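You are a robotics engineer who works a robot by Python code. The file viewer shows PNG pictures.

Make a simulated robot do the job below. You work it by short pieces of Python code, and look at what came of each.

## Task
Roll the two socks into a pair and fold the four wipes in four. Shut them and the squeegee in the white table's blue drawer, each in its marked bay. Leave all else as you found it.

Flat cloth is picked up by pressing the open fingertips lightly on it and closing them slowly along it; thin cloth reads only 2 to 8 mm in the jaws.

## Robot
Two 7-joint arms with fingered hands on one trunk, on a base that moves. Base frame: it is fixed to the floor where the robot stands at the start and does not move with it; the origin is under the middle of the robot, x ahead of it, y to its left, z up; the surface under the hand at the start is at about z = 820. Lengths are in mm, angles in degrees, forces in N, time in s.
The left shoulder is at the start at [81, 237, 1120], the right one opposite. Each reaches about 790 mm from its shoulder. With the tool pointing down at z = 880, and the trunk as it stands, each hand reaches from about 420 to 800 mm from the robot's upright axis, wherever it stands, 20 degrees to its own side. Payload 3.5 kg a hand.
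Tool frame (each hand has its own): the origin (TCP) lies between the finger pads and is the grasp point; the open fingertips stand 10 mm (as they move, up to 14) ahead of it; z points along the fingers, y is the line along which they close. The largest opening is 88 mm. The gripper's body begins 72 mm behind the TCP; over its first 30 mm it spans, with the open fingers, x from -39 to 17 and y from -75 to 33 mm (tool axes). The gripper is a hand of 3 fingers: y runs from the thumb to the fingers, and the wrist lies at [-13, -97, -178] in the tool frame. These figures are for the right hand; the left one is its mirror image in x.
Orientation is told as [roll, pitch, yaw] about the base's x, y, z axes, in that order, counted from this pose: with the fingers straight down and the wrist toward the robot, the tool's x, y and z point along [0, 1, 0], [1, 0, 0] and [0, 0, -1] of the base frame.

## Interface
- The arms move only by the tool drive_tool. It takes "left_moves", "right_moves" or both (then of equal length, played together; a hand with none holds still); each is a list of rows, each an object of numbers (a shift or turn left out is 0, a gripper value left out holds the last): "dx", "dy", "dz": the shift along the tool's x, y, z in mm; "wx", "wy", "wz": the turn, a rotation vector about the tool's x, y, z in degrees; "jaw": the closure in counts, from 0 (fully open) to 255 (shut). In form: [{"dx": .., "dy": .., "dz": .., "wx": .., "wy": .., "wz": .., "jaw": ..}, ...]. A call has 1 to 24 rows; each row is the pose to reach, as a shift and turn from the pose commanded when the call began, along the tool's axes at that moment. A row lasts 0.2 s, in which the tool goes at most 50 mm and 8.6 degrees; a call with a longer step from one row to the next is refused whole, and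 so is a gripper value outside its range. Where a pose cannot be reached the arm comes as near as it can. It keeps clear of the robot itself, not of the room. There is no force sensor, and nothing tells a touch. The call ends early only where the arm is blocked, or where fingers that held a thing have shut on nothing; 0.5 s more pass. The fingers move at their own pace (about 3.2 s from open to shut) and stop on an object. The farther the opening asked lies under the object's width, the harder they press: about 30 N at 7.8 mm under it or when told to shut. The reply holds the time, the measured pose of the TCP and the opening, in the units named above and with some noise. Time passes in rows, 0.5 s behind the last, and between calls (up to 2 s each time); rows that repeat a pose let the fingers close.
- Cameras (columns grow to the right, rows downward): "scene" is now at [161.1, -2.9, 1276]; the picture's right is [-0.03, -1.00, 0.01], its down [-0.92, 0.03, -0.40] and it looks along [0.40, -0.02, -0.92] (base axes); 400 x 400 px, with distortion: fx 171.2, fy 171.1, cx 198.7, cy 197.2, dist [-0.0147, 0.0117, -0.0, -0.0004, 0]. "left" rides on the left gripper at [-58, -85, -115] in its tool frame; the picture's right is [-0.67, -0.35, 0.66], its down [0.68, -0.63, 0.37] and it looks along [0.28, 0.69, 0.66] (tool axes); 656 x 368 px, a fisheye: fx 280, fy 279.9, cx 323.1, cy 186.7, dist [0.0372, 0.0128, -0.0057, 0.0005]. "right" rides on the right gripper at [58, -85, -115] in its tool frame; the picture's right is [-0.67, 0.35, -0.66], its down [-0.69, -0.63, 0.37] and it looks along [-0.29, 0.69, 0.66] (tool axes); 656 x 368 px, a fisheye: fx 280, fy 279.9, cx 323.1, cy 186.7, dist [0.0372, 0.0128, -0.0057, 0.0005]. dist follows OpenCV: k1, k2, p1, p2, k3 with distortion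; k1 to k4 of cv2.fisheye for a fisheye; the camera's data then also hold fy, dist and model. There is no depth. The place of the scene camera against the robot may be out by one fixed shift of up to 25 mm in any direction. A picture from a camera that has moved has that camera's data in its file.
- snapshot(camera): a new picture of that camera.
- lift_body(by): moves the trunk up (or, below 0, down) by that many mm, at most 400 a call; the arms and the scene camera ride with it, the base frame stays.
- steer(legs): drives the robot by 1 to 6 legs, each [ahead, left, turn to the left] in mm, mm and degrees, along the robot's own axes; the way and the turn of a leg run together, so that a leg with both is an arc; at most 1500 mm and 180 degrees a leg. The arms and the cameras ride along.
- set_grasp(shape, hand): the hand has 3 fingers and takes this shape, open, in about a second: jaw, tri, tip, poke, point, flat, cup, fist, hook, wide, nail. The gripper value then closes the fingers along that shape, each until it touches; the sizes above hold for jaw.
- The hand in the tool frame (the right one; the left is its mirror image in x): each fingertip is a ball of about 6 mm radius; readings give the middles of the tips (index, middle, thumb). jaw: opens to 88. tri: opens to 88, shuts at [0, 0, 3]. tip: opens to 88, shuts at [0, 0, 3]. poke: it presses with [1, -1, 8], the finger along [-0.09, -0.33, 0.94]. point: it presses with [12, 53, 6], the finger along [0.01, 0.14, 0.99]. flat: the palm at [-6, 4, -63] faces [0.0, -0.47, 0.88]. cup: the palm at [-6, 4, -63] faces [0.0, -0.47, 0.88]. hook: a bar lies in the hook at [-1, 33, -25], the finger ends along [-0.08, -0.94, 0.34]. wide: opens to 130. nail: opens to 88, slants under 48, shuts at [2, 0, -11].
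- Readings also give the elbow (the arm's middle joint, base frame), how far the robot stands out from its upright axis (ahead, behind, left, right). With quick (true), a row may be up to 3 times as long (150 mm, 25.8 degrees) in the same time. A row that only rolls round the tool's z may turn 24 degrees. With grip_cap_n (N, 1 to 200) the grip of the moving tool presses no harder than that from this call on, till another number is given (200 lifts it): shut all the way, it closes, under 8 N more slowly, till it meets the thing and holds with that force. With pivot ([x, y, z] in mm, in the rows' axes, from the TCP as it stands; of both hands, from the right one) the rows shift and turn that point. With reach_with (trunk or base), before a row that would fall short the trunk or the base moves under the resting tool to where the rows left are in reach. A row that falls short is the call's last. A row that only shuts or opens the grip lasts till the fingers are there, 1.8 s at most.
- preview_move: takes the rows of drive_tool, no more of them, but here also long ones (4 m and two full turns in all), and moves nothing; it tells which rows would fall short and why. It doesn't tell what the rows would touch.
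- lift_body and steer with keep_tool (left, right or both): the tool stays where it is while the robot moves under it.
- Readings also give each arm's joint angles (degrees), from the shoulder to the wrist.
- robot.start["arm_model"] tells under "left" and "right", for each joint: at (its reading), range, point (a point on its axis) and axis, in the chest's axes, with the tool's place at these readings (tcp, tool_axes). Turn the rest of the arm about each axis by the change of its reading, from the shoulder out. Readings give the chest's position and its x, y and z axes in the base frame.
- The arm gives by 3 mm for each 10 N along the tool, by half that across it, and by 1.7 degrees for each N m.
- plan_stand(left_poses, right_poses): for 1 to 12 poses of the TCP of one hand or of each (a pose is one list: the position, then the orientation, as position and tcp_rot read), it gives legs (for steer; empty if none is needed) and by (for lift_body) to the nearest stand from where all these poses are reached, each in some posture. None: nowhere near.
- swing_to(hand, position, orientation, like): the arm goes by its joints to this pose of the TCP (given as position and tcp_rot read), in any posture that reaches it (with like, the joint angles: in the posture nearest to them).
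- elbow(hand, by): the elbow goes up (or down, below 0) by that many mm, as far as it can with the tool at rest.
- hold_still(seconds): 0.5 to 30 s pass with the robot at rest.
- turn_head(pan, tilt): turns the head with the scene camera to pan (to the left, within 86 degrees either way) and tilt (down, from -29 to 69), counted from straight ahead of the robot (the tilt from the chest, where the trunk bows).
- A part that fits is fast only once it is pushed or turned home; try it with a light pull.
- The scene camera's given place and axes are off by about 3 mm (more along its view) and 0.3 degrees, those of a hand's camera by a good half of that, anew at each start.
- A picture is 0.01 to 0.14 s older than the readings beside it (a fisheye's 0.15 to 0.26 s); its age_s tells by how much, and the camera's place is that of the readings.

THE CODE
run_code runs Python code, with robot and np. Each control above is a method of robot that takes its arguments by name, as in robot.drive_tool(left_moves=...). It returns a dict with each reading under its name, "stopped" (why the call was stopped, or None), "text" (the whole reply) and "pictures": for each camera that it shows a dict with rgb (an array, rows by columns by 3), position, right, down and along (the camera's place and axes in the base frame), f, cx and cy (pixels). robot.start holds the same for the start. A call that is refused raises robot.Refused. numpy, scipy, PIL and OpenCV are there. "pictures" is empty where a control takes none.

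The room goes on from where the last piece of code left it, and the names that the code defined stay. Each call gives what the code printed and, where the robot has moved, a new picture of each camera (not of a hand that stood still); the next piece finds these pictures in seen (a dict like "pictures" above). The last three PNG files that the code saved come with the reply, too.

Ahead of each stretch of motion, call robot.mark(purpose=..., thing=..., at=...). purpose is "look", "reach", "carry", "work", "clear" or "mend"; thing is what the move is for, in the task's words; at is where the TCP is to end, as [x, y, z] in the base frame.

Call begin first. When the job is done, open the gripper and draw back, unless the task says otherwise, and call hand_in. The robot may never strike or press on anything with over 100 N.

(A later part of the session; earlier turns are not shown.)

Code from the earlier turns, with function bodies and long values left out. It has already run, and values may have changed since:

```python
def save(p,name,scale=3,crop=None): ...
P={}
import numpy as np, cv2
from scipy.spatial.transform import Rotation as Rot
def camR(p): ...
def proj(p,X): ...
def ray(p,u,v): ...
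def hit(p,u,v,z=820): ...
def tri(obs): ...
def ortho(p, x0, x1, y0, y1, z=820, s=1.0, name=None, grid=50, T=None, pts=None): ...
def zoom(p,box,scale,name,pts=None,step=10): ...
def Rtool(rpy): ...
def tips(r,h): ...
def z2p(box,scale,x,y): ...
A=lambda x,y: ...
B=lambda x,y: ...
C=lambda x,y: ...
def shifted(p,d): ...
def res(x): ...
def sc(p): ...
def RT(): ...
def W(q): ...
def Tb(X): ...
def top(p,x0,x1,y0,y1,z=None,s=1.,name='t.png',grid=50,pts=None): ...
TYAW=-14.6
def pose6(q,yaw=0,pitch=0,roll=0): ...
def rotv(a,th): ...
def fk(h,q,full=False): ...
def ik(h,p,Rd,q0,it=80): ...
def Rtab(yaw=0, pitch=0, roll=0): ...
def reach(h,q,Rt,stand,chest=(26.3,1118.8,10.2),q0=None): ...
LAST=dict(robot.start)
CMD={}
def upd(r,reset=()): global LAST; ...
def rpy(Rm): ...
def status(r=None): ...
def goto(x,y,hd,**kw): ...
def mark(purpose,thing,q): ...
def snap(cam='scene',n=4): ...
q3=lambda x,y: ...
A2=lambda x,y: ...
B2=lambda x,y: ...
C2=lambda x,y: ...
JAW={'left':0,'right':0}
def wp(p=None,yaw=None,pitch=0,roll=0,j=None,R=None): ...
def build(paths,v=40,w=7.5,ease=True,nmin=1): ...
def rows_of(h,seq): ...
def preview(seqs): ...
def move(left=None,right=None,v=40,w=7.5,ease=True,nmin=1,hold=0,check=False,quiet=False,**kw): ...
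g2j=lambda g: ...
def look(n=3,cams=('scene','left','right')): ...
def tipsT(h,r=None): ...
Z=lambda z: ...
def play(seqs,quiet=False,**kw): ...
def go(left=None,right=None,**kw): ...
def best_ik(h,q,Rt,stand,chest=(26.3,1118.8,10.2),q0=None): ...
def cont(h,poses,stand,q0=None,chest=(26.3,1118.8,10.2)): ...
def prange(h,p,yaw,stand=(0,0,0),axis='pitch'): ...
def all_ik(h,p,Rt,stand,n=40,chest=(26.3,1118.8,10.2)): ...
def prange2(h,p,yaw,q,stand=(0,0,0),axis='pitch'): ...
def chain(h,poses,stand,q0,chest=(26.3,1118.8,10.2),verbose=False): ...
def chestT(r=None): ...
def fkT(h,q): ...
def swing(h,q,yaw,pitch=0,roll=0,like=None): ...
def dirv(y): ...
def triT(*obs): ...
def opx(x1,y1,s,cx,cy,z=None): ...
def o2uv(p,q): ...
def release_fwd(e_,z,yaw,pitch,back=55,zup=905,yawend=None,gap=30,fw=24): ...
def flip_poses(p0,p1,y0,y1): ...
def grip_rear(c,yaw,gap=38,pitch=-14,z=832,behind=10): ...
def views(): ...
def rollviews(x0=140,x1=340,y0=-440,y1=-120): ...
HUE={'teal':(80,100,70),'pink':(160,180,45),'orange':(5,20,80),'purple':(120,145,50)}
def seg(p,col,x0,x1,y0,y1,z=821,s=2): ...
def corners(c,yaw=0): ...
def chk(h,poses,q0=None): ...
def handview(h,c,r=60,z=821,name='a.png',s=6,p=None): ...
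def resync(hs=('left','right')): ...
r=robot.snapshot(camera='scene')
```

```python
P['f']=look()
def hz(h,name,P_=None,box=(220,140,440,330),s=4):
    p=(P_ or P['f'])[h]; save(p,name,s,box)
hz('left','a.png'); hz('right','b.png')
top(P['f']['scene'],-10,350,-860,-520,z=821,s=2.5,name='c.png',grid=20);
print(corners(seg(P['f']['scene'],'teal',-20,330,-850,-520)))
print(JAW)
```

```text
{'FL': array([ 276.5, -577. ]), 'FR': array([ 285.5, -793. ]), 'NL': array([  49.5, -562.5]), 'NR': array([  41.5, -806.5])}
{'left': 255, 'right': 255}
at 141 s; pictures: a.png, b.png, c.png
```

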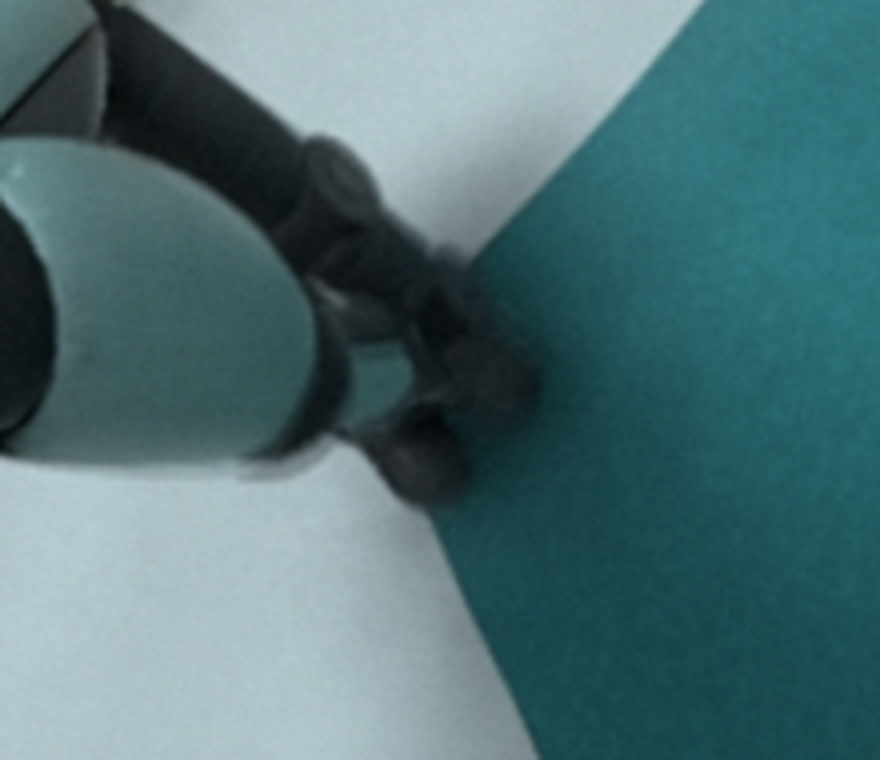

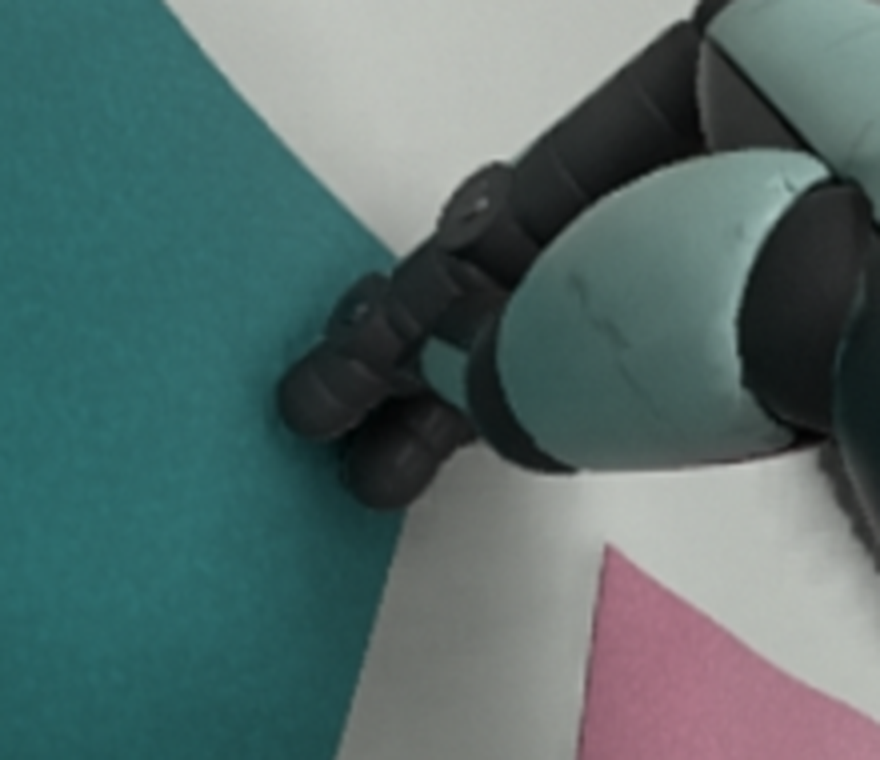

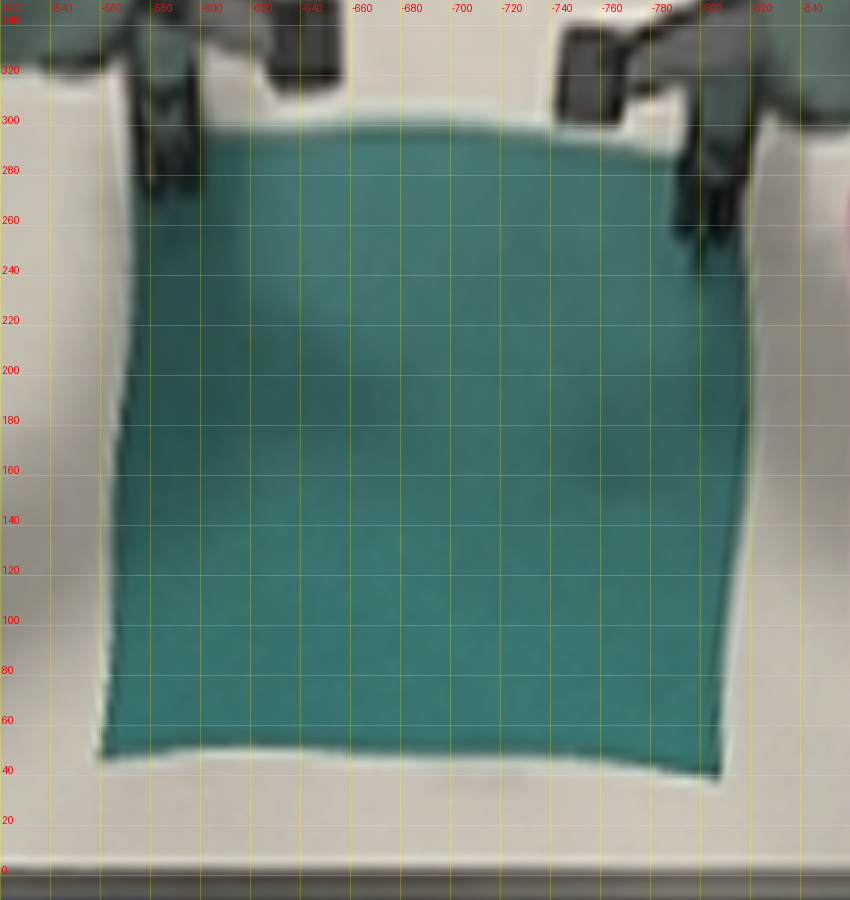

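```python
mark('mend','teal wipe, middle of its sides',[173,-592,830])
go([wp([271,-592,850],-2,0),wp([220,-592,858],-2.5,0,j=g2j(46)),wp([173,-592,848],-2.5,0,j=g2j(48))],[wp([258,-798,850],-2,0),wp([210,-796,858],-2.5,0,j=g2j(46)),wp([163,-795,848],-2.5,0,j=g2j(48))],v=20,hold=2)
P['f']=look()
top(P['f']['scene'],-10,350,-860,-520,z=821,s=2.5,name='c.png',grid=20,pts=np.vstack([tipsT('left'),tipsT('right')]));
print(corners(seg(P['f']['scene'],'teal',-20,330,-850,-520)))
top(P['f']['left'],100,330,-700,-520,z=821,s=3,name='a.png',grid=20,pts=tipsT('left'));top(P['f']['right'],100,330,-860,-680,z=821,s=3,name='b.png',grid=20,pts=tipsT('right'));
```

```text
t 145.1 stopped None stand [-420. -670.] 0.3 chest z 1118.3
  left [ 172.7 -590.6  847.5] cmd [ 173. -592.  848.] rpy [ 0.2 -0.3 -2.3] gap 47.0 [[-4.9, 30.1, 2.5], [9.1, 29.7, 3.8], [-0.1, -30.0, 3.0]] q [72, 40, -62, 95, 64, -91, 94]
  right [ 162.5 -793.9  849. ] cmd [ 163. -795.  848.] rpy [ 0.  -0.1 -2.5] gap 46.8 [[4.6, 29.8, 2.9], [-8.5, 29.1, 3.5], [0.1, -31.1, 3.0]] q [70, 47, -62, 101, 66, -92, 100]
{'FL': array([ 291. , -590.5]), 'FR': array([ 285. , -804.5]), 'NL': array([  50.5, -563. ]), 'NR': array([  43. , -806.5])}
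at 145 s; pictures: scene, right, left, c.png, a.png, b.png
```

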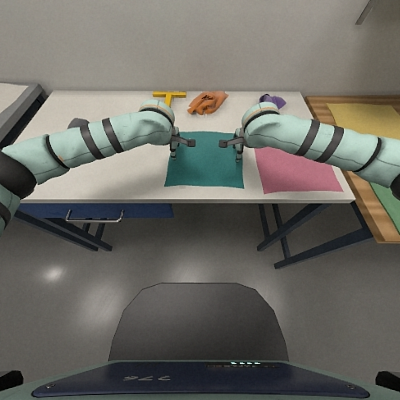

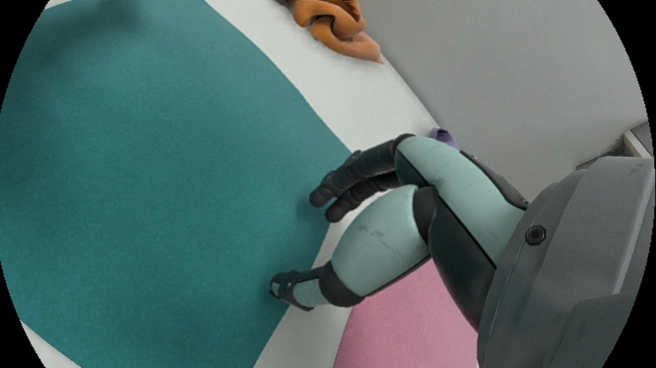

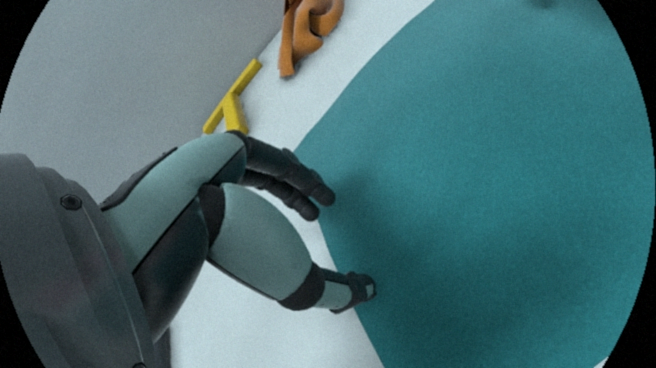

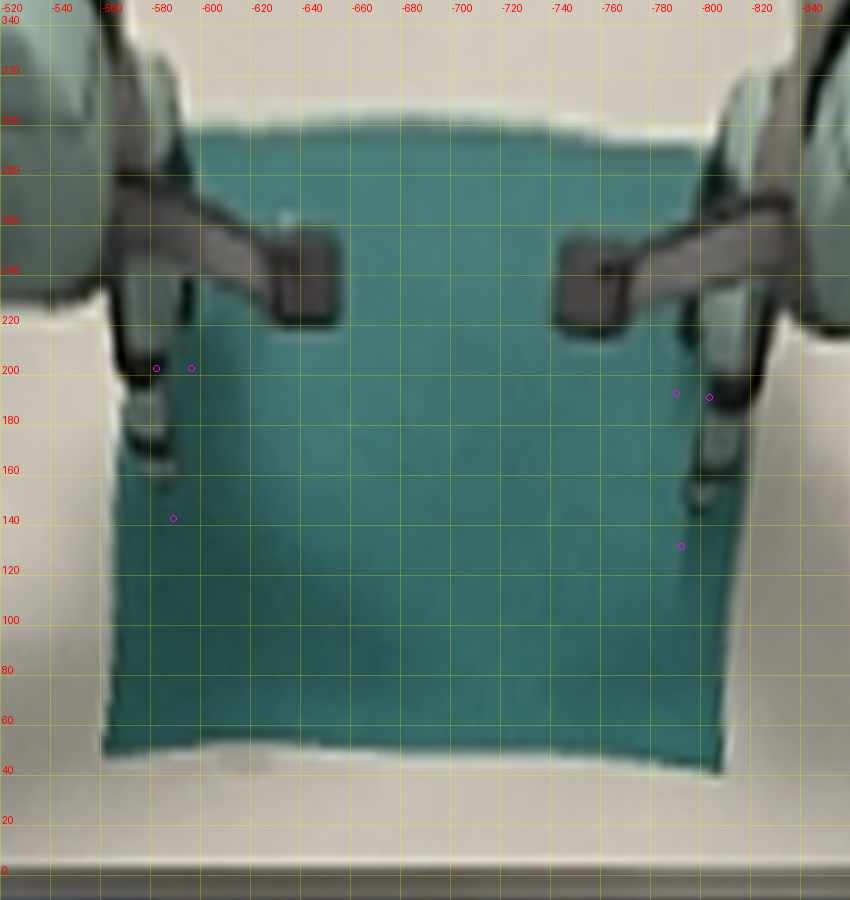

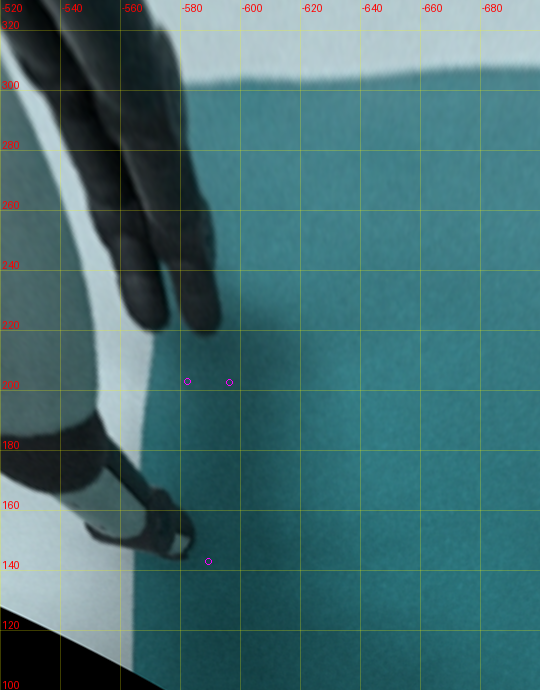

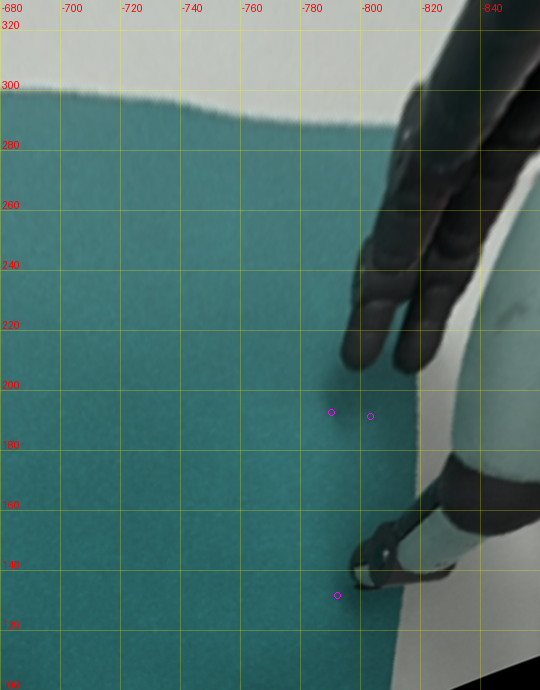

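```python
go([wp([174.5,-595,827],-2.5,0)],[wp([165.5,-793,826],-2.5,0)],v=12)
go([wp(j=255)],[wp(j=255)],ease=False,grip_cap_n=12)
P['f']=look()
hz('left','a.png',box=(180,100,520,368),s=3); hz('right','b.png',box=(136,100,476,368),s=3)
```

```text
t 146.0 stopped None stand [-420. -670.] 0.3 chest z 1119.1
  left [ 173.8 -593.7  830.3] cmd [ 174.5 -595.   827. ] rpy [ 0.3 -0.3 -2.3] gap 47.0 [[-4.9, 30.1, 2.5], [9.1, 29.7, 3.8], [0.9, -29.7, 2.7]] q [70, 38, -62, 92, 61, -89, 94]
  right [ 164.  -792.1  828.8] cmd [ 165.5 -793.   826. ] rpy [ 0.  -0.2 -2.4] gap 47.0 [[4.6, 29.8, 2.9], [-8.5, 29.1, 3.5], [-0.2, -29.8, 2.0]] q [69, 46, -64, 98, 63, -89, 99]
t 149.6 stopped None stand [-420. -670.] 0.3 chest z 1118.9
  left [ 173.8 -593.7  829.1] cmd [ 174.5 -595.   827. ] rpy [ 0.2 -0.4 -2.3] gap 11.8 [[-5.0, 8.9, 1.8], [8.7, 10.6, 2.1], [-0.8, -5.1, 0.0]] q [70, 38, -62, 93, 61, -88, 94]
  right [ 164.1 -792.   828.5] cmd [ 165.5 -793.   826. ] rpy [ 0.1 -0.2 -2.5] gap 11.8 [[4.3, 8.7, 2.3], [-8.2, 10.1, 1.6], [1.1, -3.0, -0.2]] q [69, 46, -64, 99, 63, -89, 99]
at 150 s; pictures: scene, right, left, a.png, b.png
```

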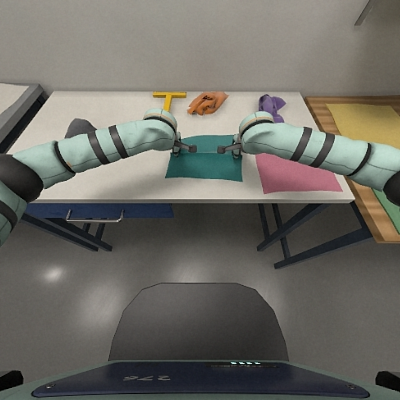

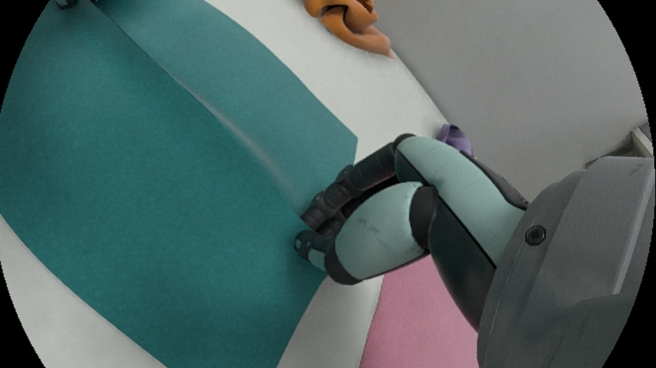

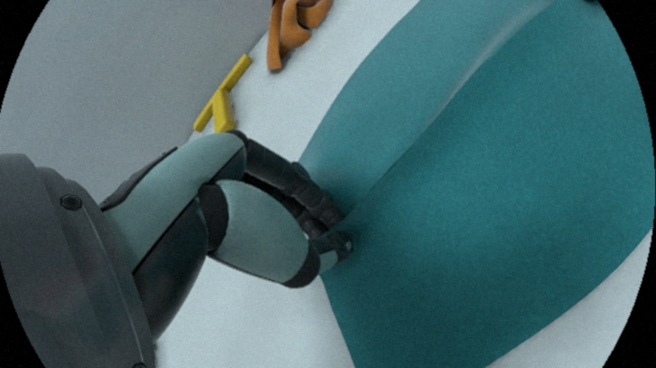

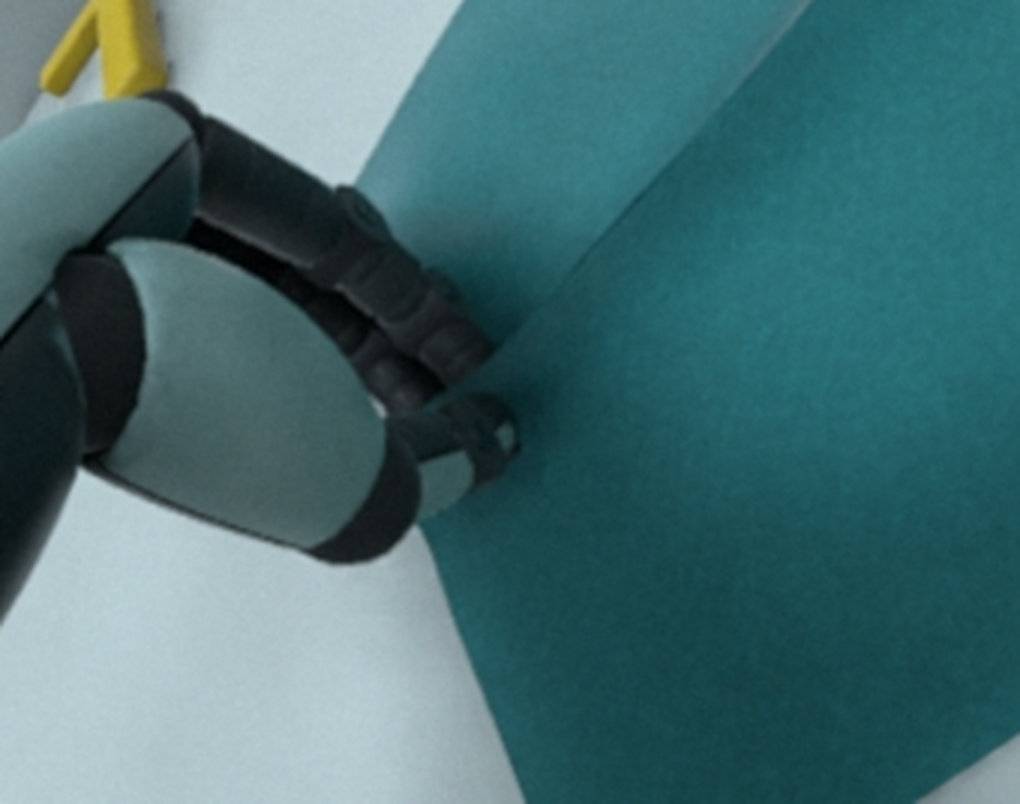

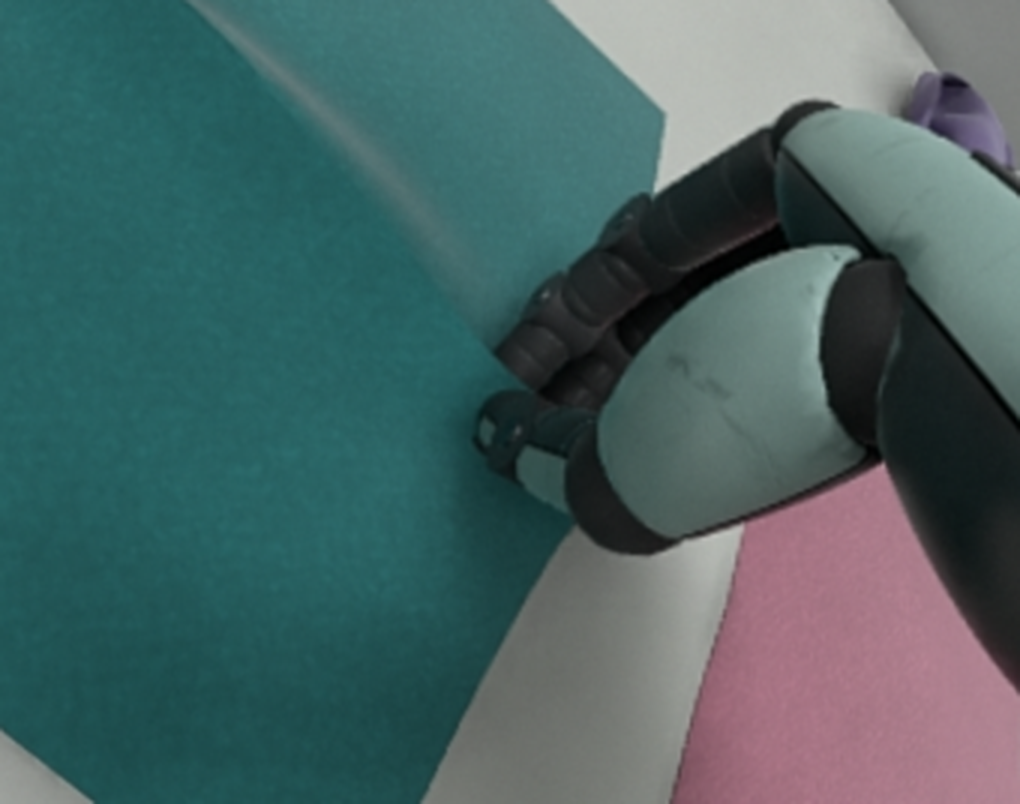

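```python
c=seg(P['f']['scene'],'teal',-20,330,-850,-520); print(corners(c))
top(P['f']['scene'],-10,350,-860,-520,z=821,s=2.5,name='c.png',grid=20,pts=np.vstack([tipsT('left'),tipsT('right')]));
mark('work','fold teal wipe in half',[170,-694,950])
go([wp([174.5,-595,850]),wp([174.5,-594,952])],[wp([165.5,-793,850]),wp([165.5,-794,952])],v=[10,22])
P['f']=look()
save(P['f']['scene'],'a.png',6,(120,80,300,220))
```

```text
{'FL': array([ 257.5, -607.5]), 'FR': array([ 280., -799.]), 'NL': array([  83. , -562.5]), 'NR': array([  69. , -804.5])}
t 151.9 stopped None stand [-420. -670.] 0.3 chest z 1118.8
  left [ 174.  -593.1  952.3] cmd [ 174.5 -594.   952. ] rpy [ 0.2 -0.3 -2.3] gap 9.1 [[-5.0, 8.9, 1.8], [9.2, 9.4, 1.6], [-0.8, -5.1, 0.0]] q [81, 42, -56, 98, 80, -103, 97]
  right [ 164.6 -792.7  953.3] cmd [ 165.5 -794.   952. ] rpy [ 0.1 -0.1 -2.4] gap 9.4 [[5.1, 8.2, 1.9], [-10.1, 8.7, 1.8], [1.1, -3.0, -0.2]] q [81, 51, -59, 104, 82, -102, 102]
at 153 s; pictures: scene, right, left, c.png, a.png
```

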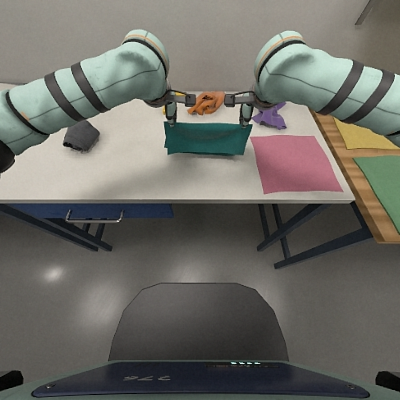

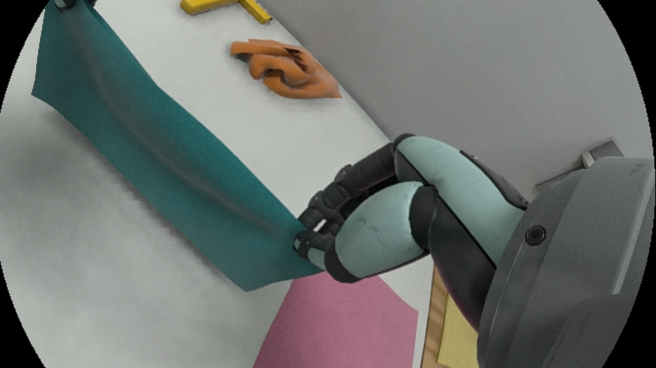

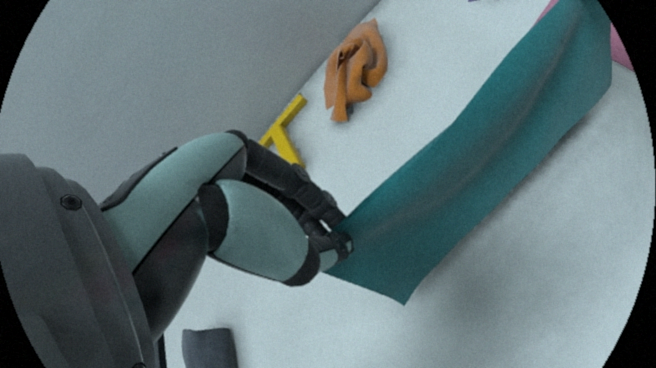

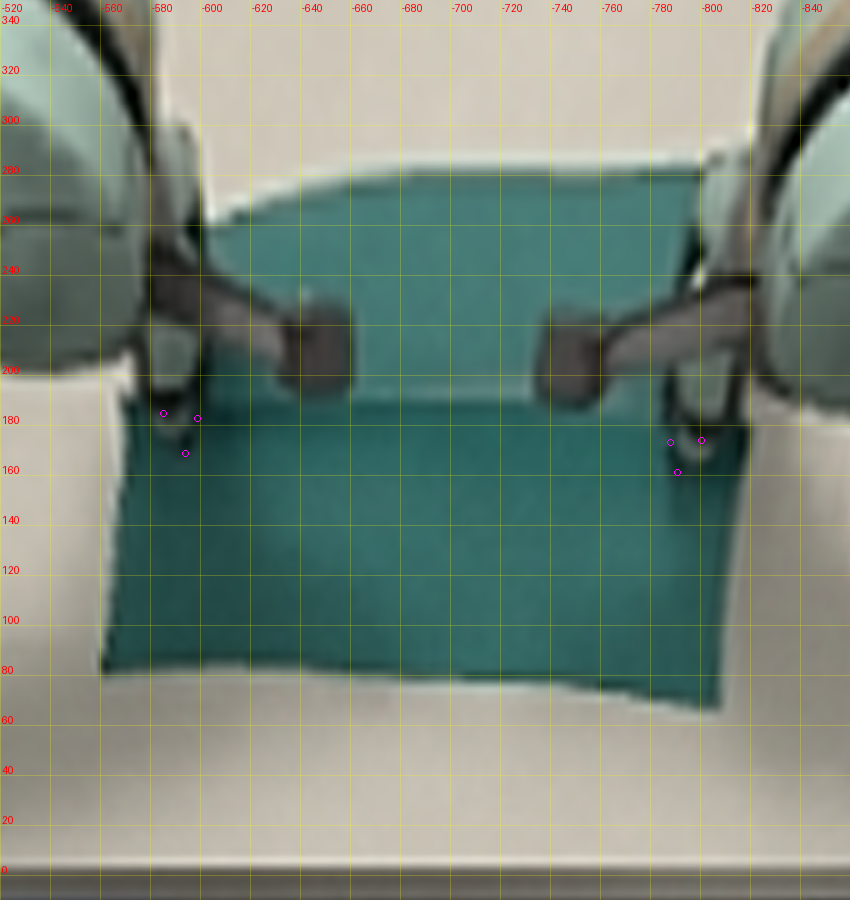

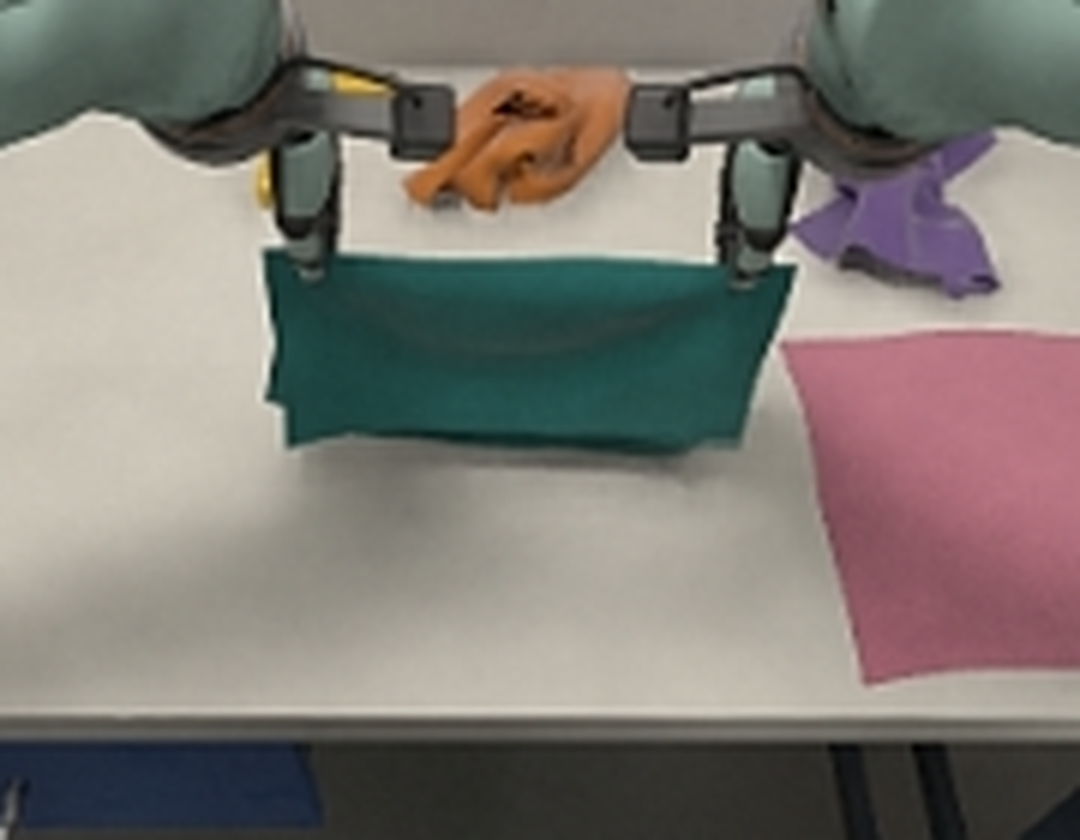

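```python
def two(cx,cy,z,yaw,half,pitch=0,j=None,dzr=-1.0):
    n=dirv(yaw+90); c=np.array([cx,cy,z],float)
    return wp(c+n*half,yaw,pitch,j=j),wp(c-n*half+Z(dzr),yaw,pitch,j=j)
def go2(lst,**kw):
    return go([a for a,b in lst],[b for a,b in lst],**kw)
go2([two(160,-694,925,-2,100,-5),two(125,-693,885,-2,100,-15),two(85,-692,850,-1,100,-26),two(62,-692,835,0,100,-30)],v=16)
P['f']=look()
top(P['f']['scene'],-10,350,-860,-520,z=823,s=2.5,name='c.png',grid=20);
```

```text
t 156.2 stopped None stand [-420. -670.] 0.3 chest z 1119.2
  left [  61.5 -590.5  835.1] cmd [  62. -592.  835.] rpy [ -0.1 -30.1   0.1] gap 9.1 [[-5.0, 8.9, 1.8], [9.2, 9.4, 1.6], [-0.8, -5.1, 0.0]] q [53, 41, -73, 126, 21, -112, 126]
  right [  61.5 -791.2  835.1] cmd [  62. -792.  834.] rpy [  0.2 -29.9   0.1] gap 9.4 [[5.1, 8.2, 1.9], [-10.1, 8.7, 1.8], [1.1, -3.0, -0.2]] q [54, 50, -75, 130, 20, -107, 127]
at 156 s; pictures: scene, right, left, c.png
```

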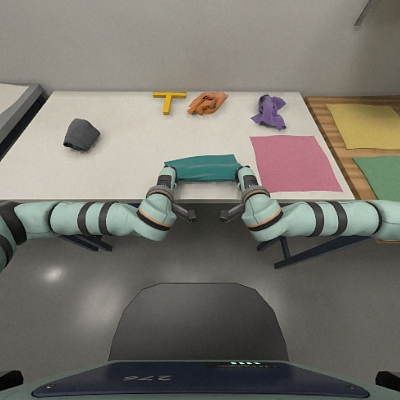

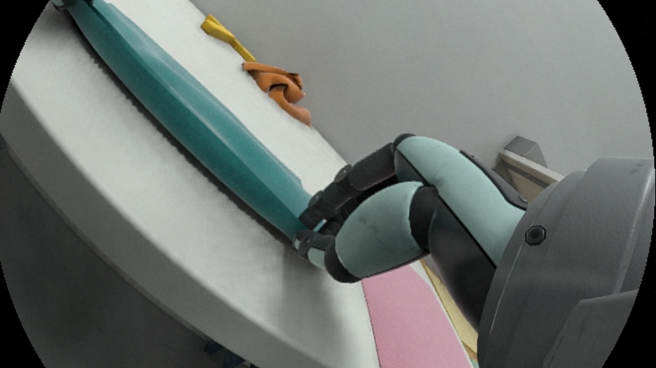

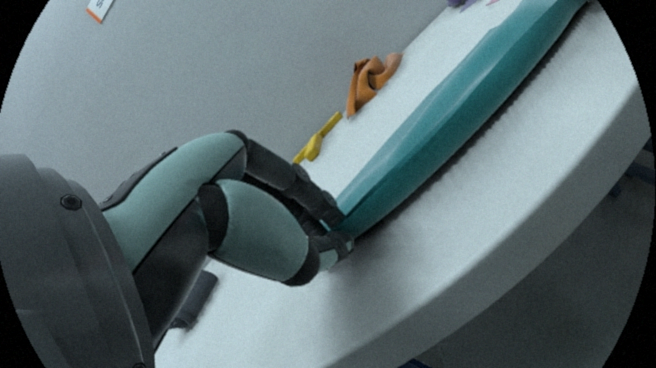

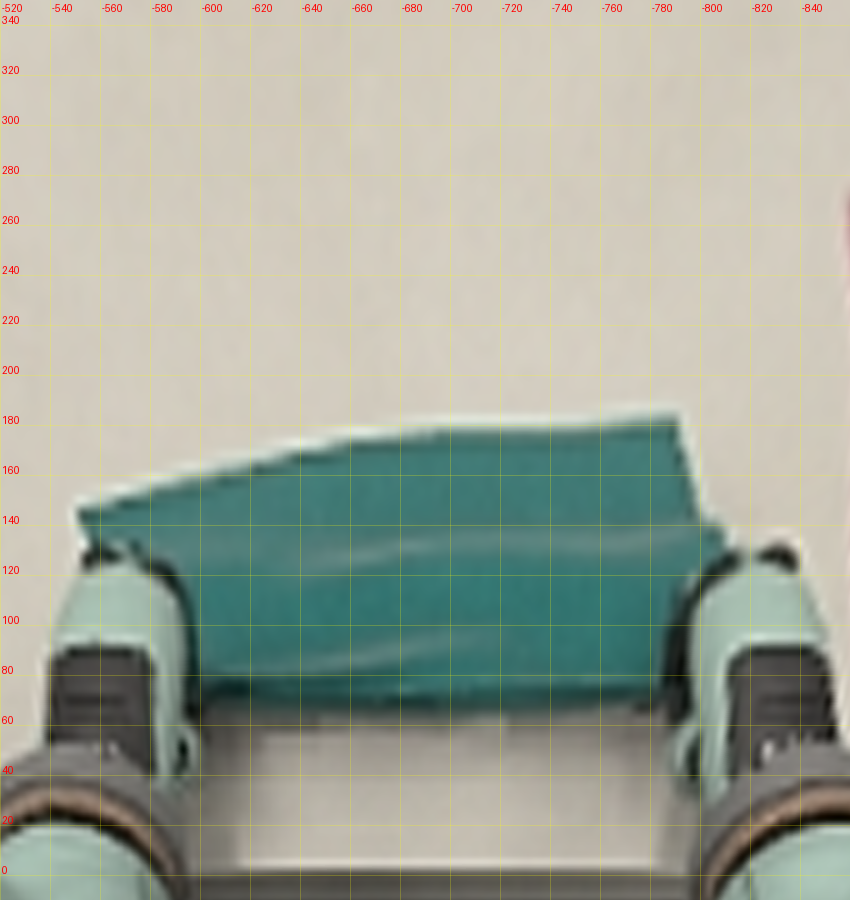

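```python
save(P['f']['right'],'a.png',3.5,(30,0,380,290)); save(P['f']['left'],'b.png',3.5,(290,0,640,290)); save(snap('scene',8),'c.png',12,(150,140,260,200))
```

```text
at 156 s; pictures: a.png, b.png, c.png
```

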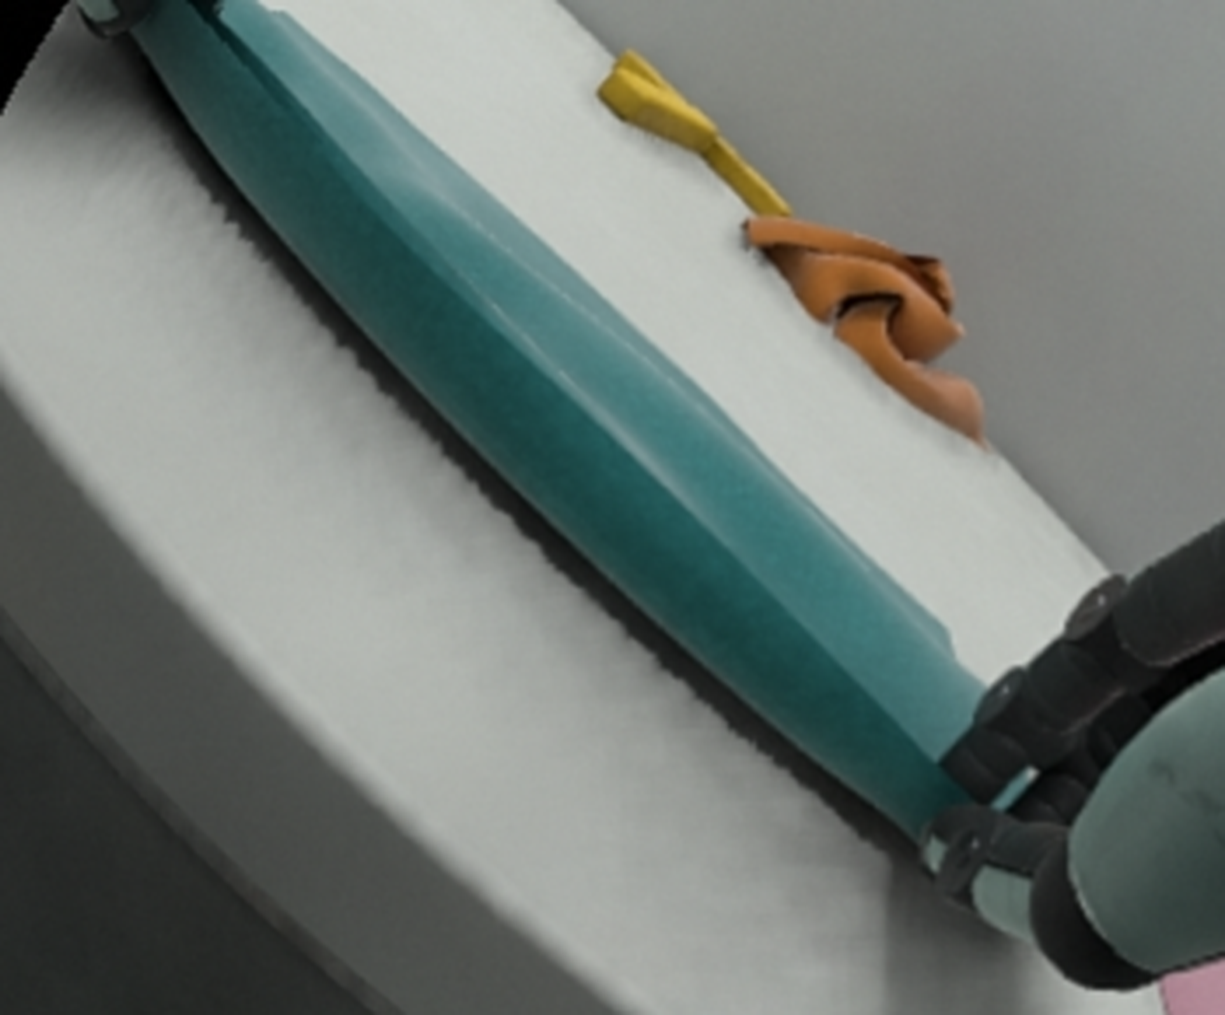

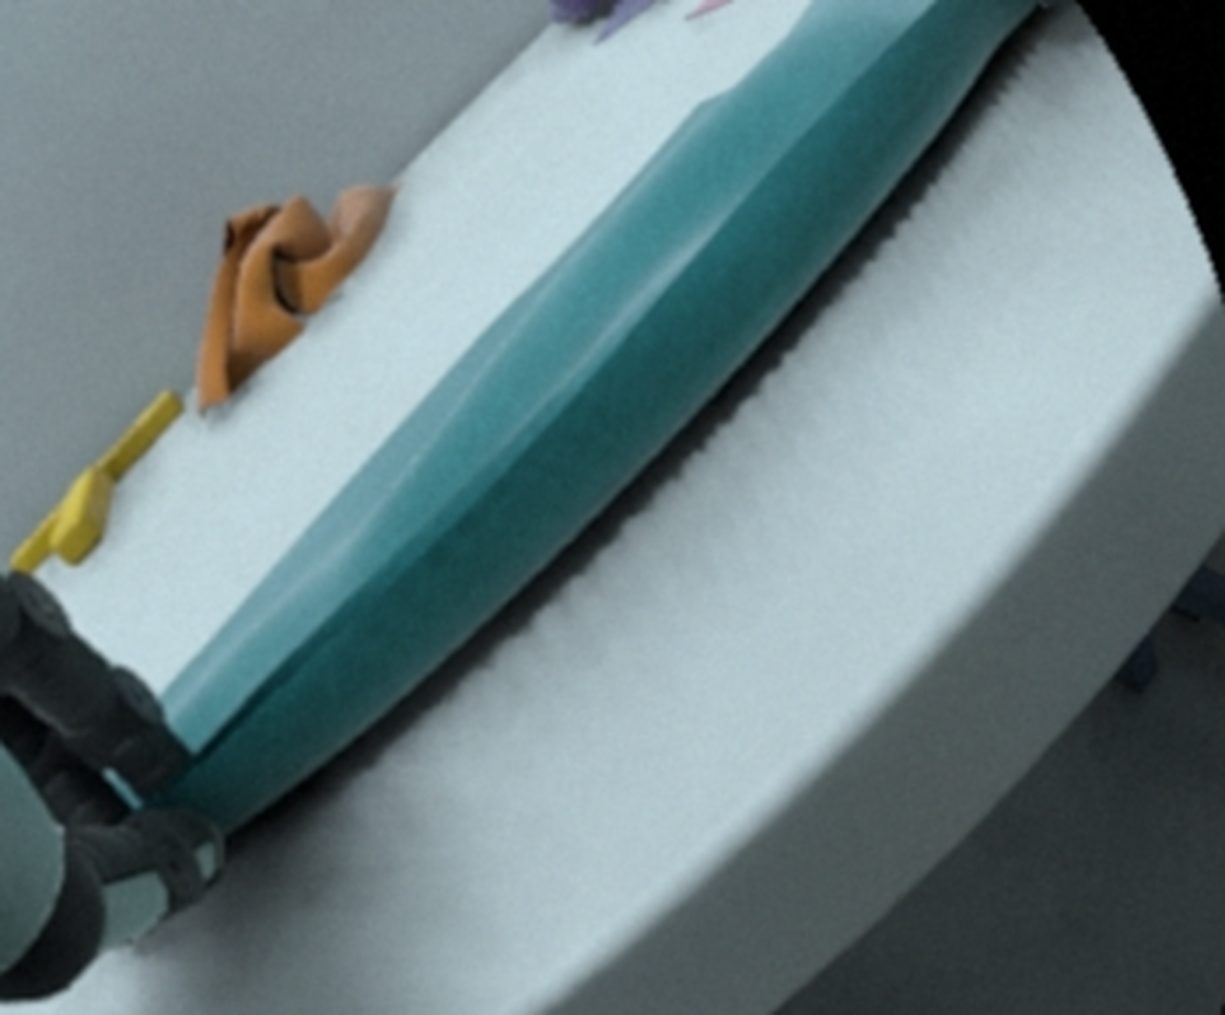

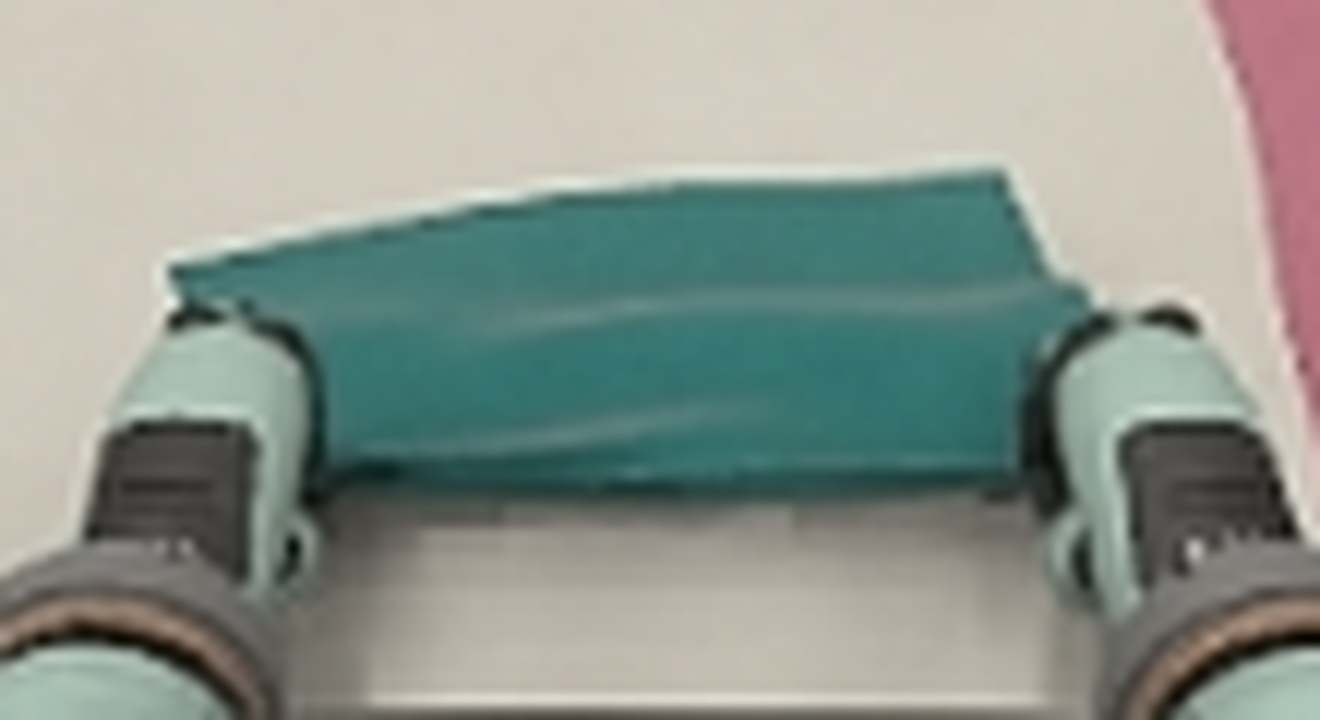

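```python
mark('mend','teal wipe',[215,-692,985])
go2([two(100,-692,890,0,100,-18),two(170,-692,965,0,100,-5),two(225,-692,985,0,100,0)],v=25)
P['f']=look()
save(snap('scene',6),'c.png',10,(140,80,270,180))
```

```text
t 158.8 stopped None stand [-420. -670.] 0.3 chest z 1119.0
  left [ 224.1 -590.2  985.8] cmd [ 225. -592.  985.] rpy [ 0.2 -0.3 -0.1] gap 9.1 [[-5.0, 8.9, 1.8], [9.2, 9.4, 1.6], [-0.8, -5.1, 0.0]] q [84, 36, -49, 83, 79, -105, 88]
  right [ 223.7 -790.8  985.3] cmd [ 225. -792.  984.] rpy [-0.2  0.1 -0.2] gap 9.4 [[5.1, 8.2, 1.9], [-10.1, 8.7, 1.8], [1.1, -3.0, -0.2]] q [86, 46, -56, 87, 84, -97, 86]
at 161 s; pictures: scene, right, left, c.png
```

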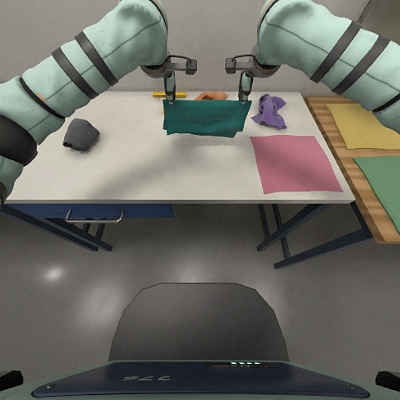

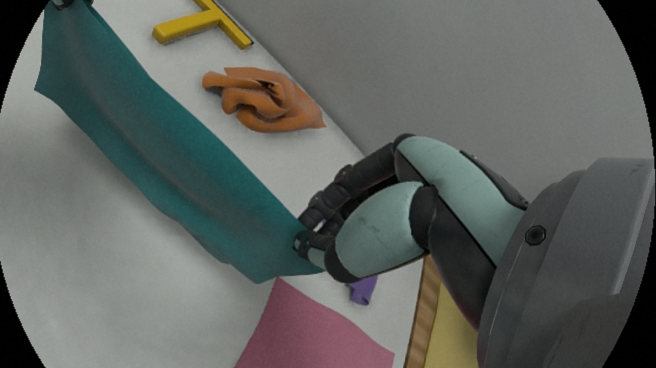

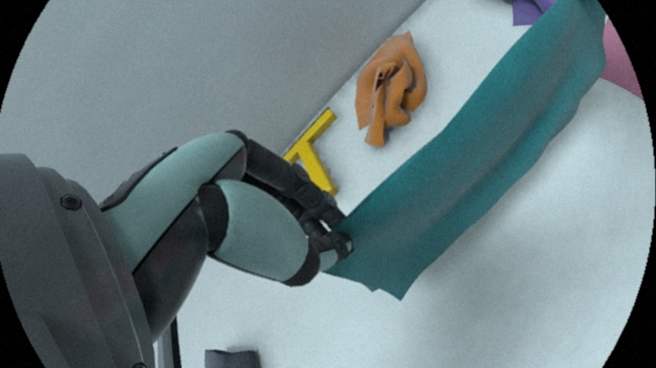

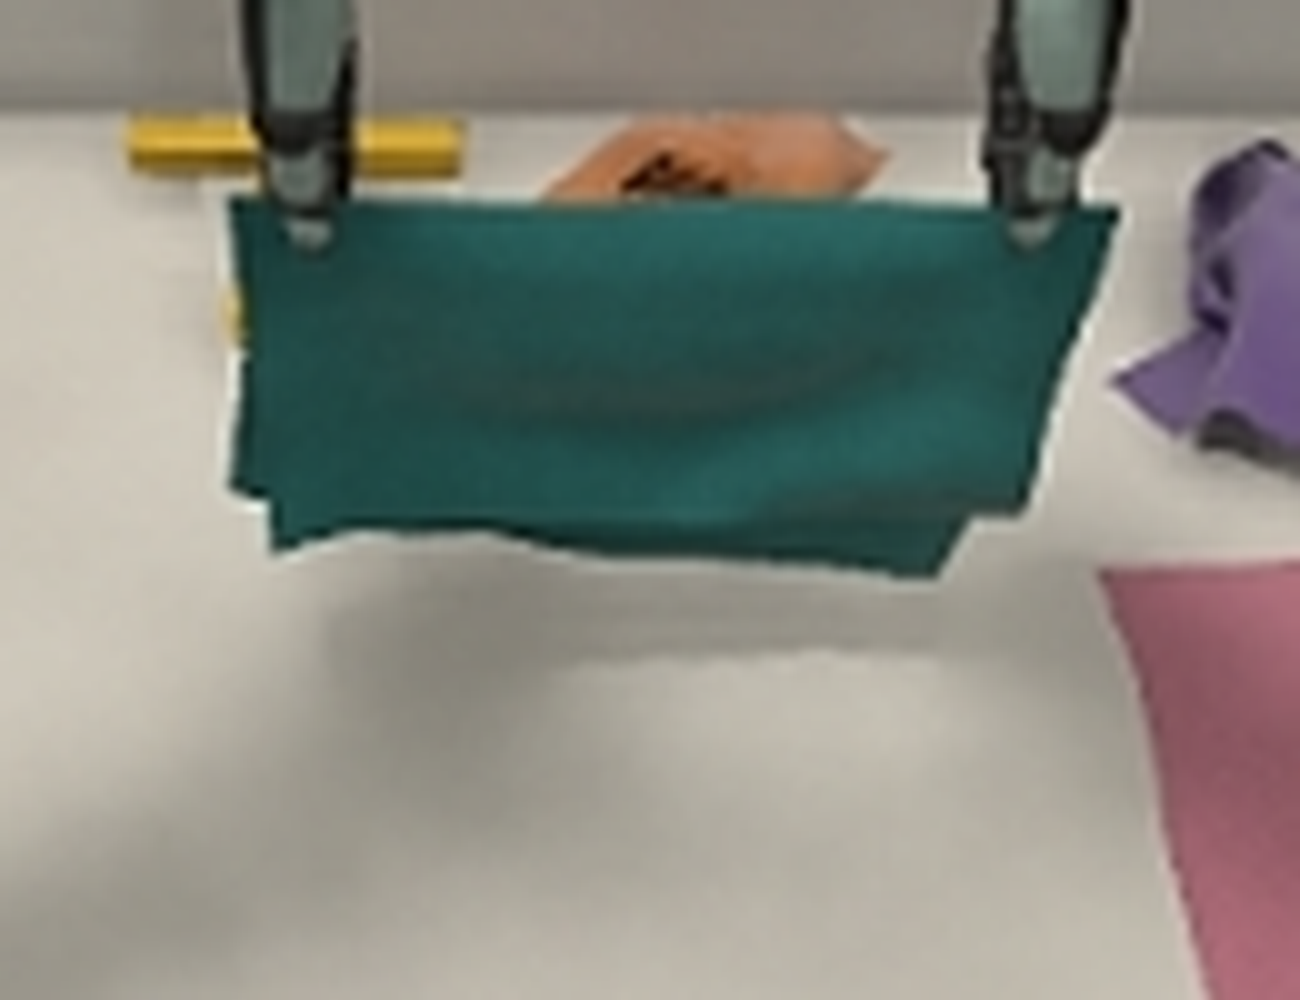

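```python
S=P['f']['scene']; zz=lambda x,y:z2p((140,80),10,x,y)
print('NL',triT((S,*zz(272,552)),(P['f']['right'],35,91),(P['f']['left'],401,300)))
print('NR',triT((S,*zz(1022,517)),(P['f']['right'],258,283)))
print('FL',triT((S,*zz(230,490)),(P['f']['left'],372,291)))
for q in ((937,579),):
    d=ray(sc(S),*zz(*q)); p0=Tb(sc(S)['position']); d=d@RT(); print(p0+d*(228-p0[0])/d[0])
lst=[two(110,-692,975,0,100,8),two(85,-692,955,0,100,12),two(115,-692,930,0,100,16),two(160,-692,885,0,100,24),two(200,-692,850,0,100,30),two(220,-692,836,0,100,32)]
move([a for a,b in lst],[b for a,b in lst],v=20,check=True);
```

```text
NL (array([ 208.4, -565.8,  881.8]), [[0.2, 0.3], [-0.8, -1.8], [0.5, -1.1]])
NR (array([ 224.1, -814. ,  885.7]), [[0.8, -0.3], [-2.7, -1.3]])
FL (array([ 225.5, -551.6,  893.9]), [[-0.1, -0.1], [0.5, -0.1]])
[ 228.         -789.17032001  855.41839402]
18 rows: every row is in reach
left fingertips at the last pose, as now bent (base frame): [[501.0, -334.0, 830.0], [505.0, -321.0, 830.0], [493.0, -328.0, 838.0]]
right fingertips at the last pose, as now bent (base frame): [[452.0, -518.0, 830.0], [449.0, -533.0, 830.0], [443.0, -520.0, 838.0]]
at 161 s; pictures: scene
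```

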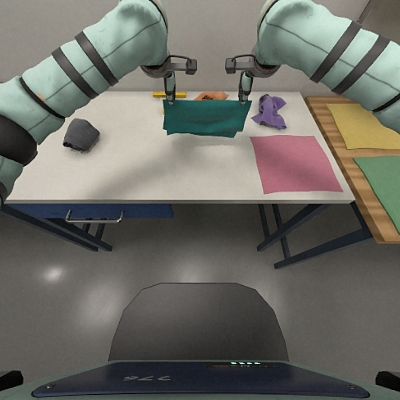

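```python
mark('work','fold teal wipe in half',[225,-692,836])
go2([two(110,-692,975,0,100,8),two(70,-692,955,0,100,12),two(110,-692,930,0,100,16),two(165,-692,885,0,100,24),two(205,-692,850,0,100,30),two(225,-692,836,0,100,32)],v=20)
P['f']=look()
top(P['f']['scene'],40,300,-860,-520,z=823,s=3,name='c.png',grid=20);
```

```text
t 166.3 stopped None stand [-420. -670.] 0.3 chest z 1119.7
  left [ 227.  -591.3  836. ] cmd [ 225. -592.  836.] rpy [-0.2 31.7  0.1] gap 9.1 [[-5.0, 8.9, 1.8], [9.2, 9.4, 1.6], [-0.8, -5.1, 0.0]] q [90, 8, -35, 13, 76, -96, 49]
  right [ 223.8 -791.3  836.5] cmd [ 225. -792.  835.] rpy [ 0.  31.8  0.1] gap 9.4 [[5.1, 8.2, 1.9], [-10.1, 8.7, 1.8], [1.1, -3.0, -0.2]] q [86, 22, -59, 34, 100, -98, 57]
at 166 s; pictures: scene, right, left, c.png
```

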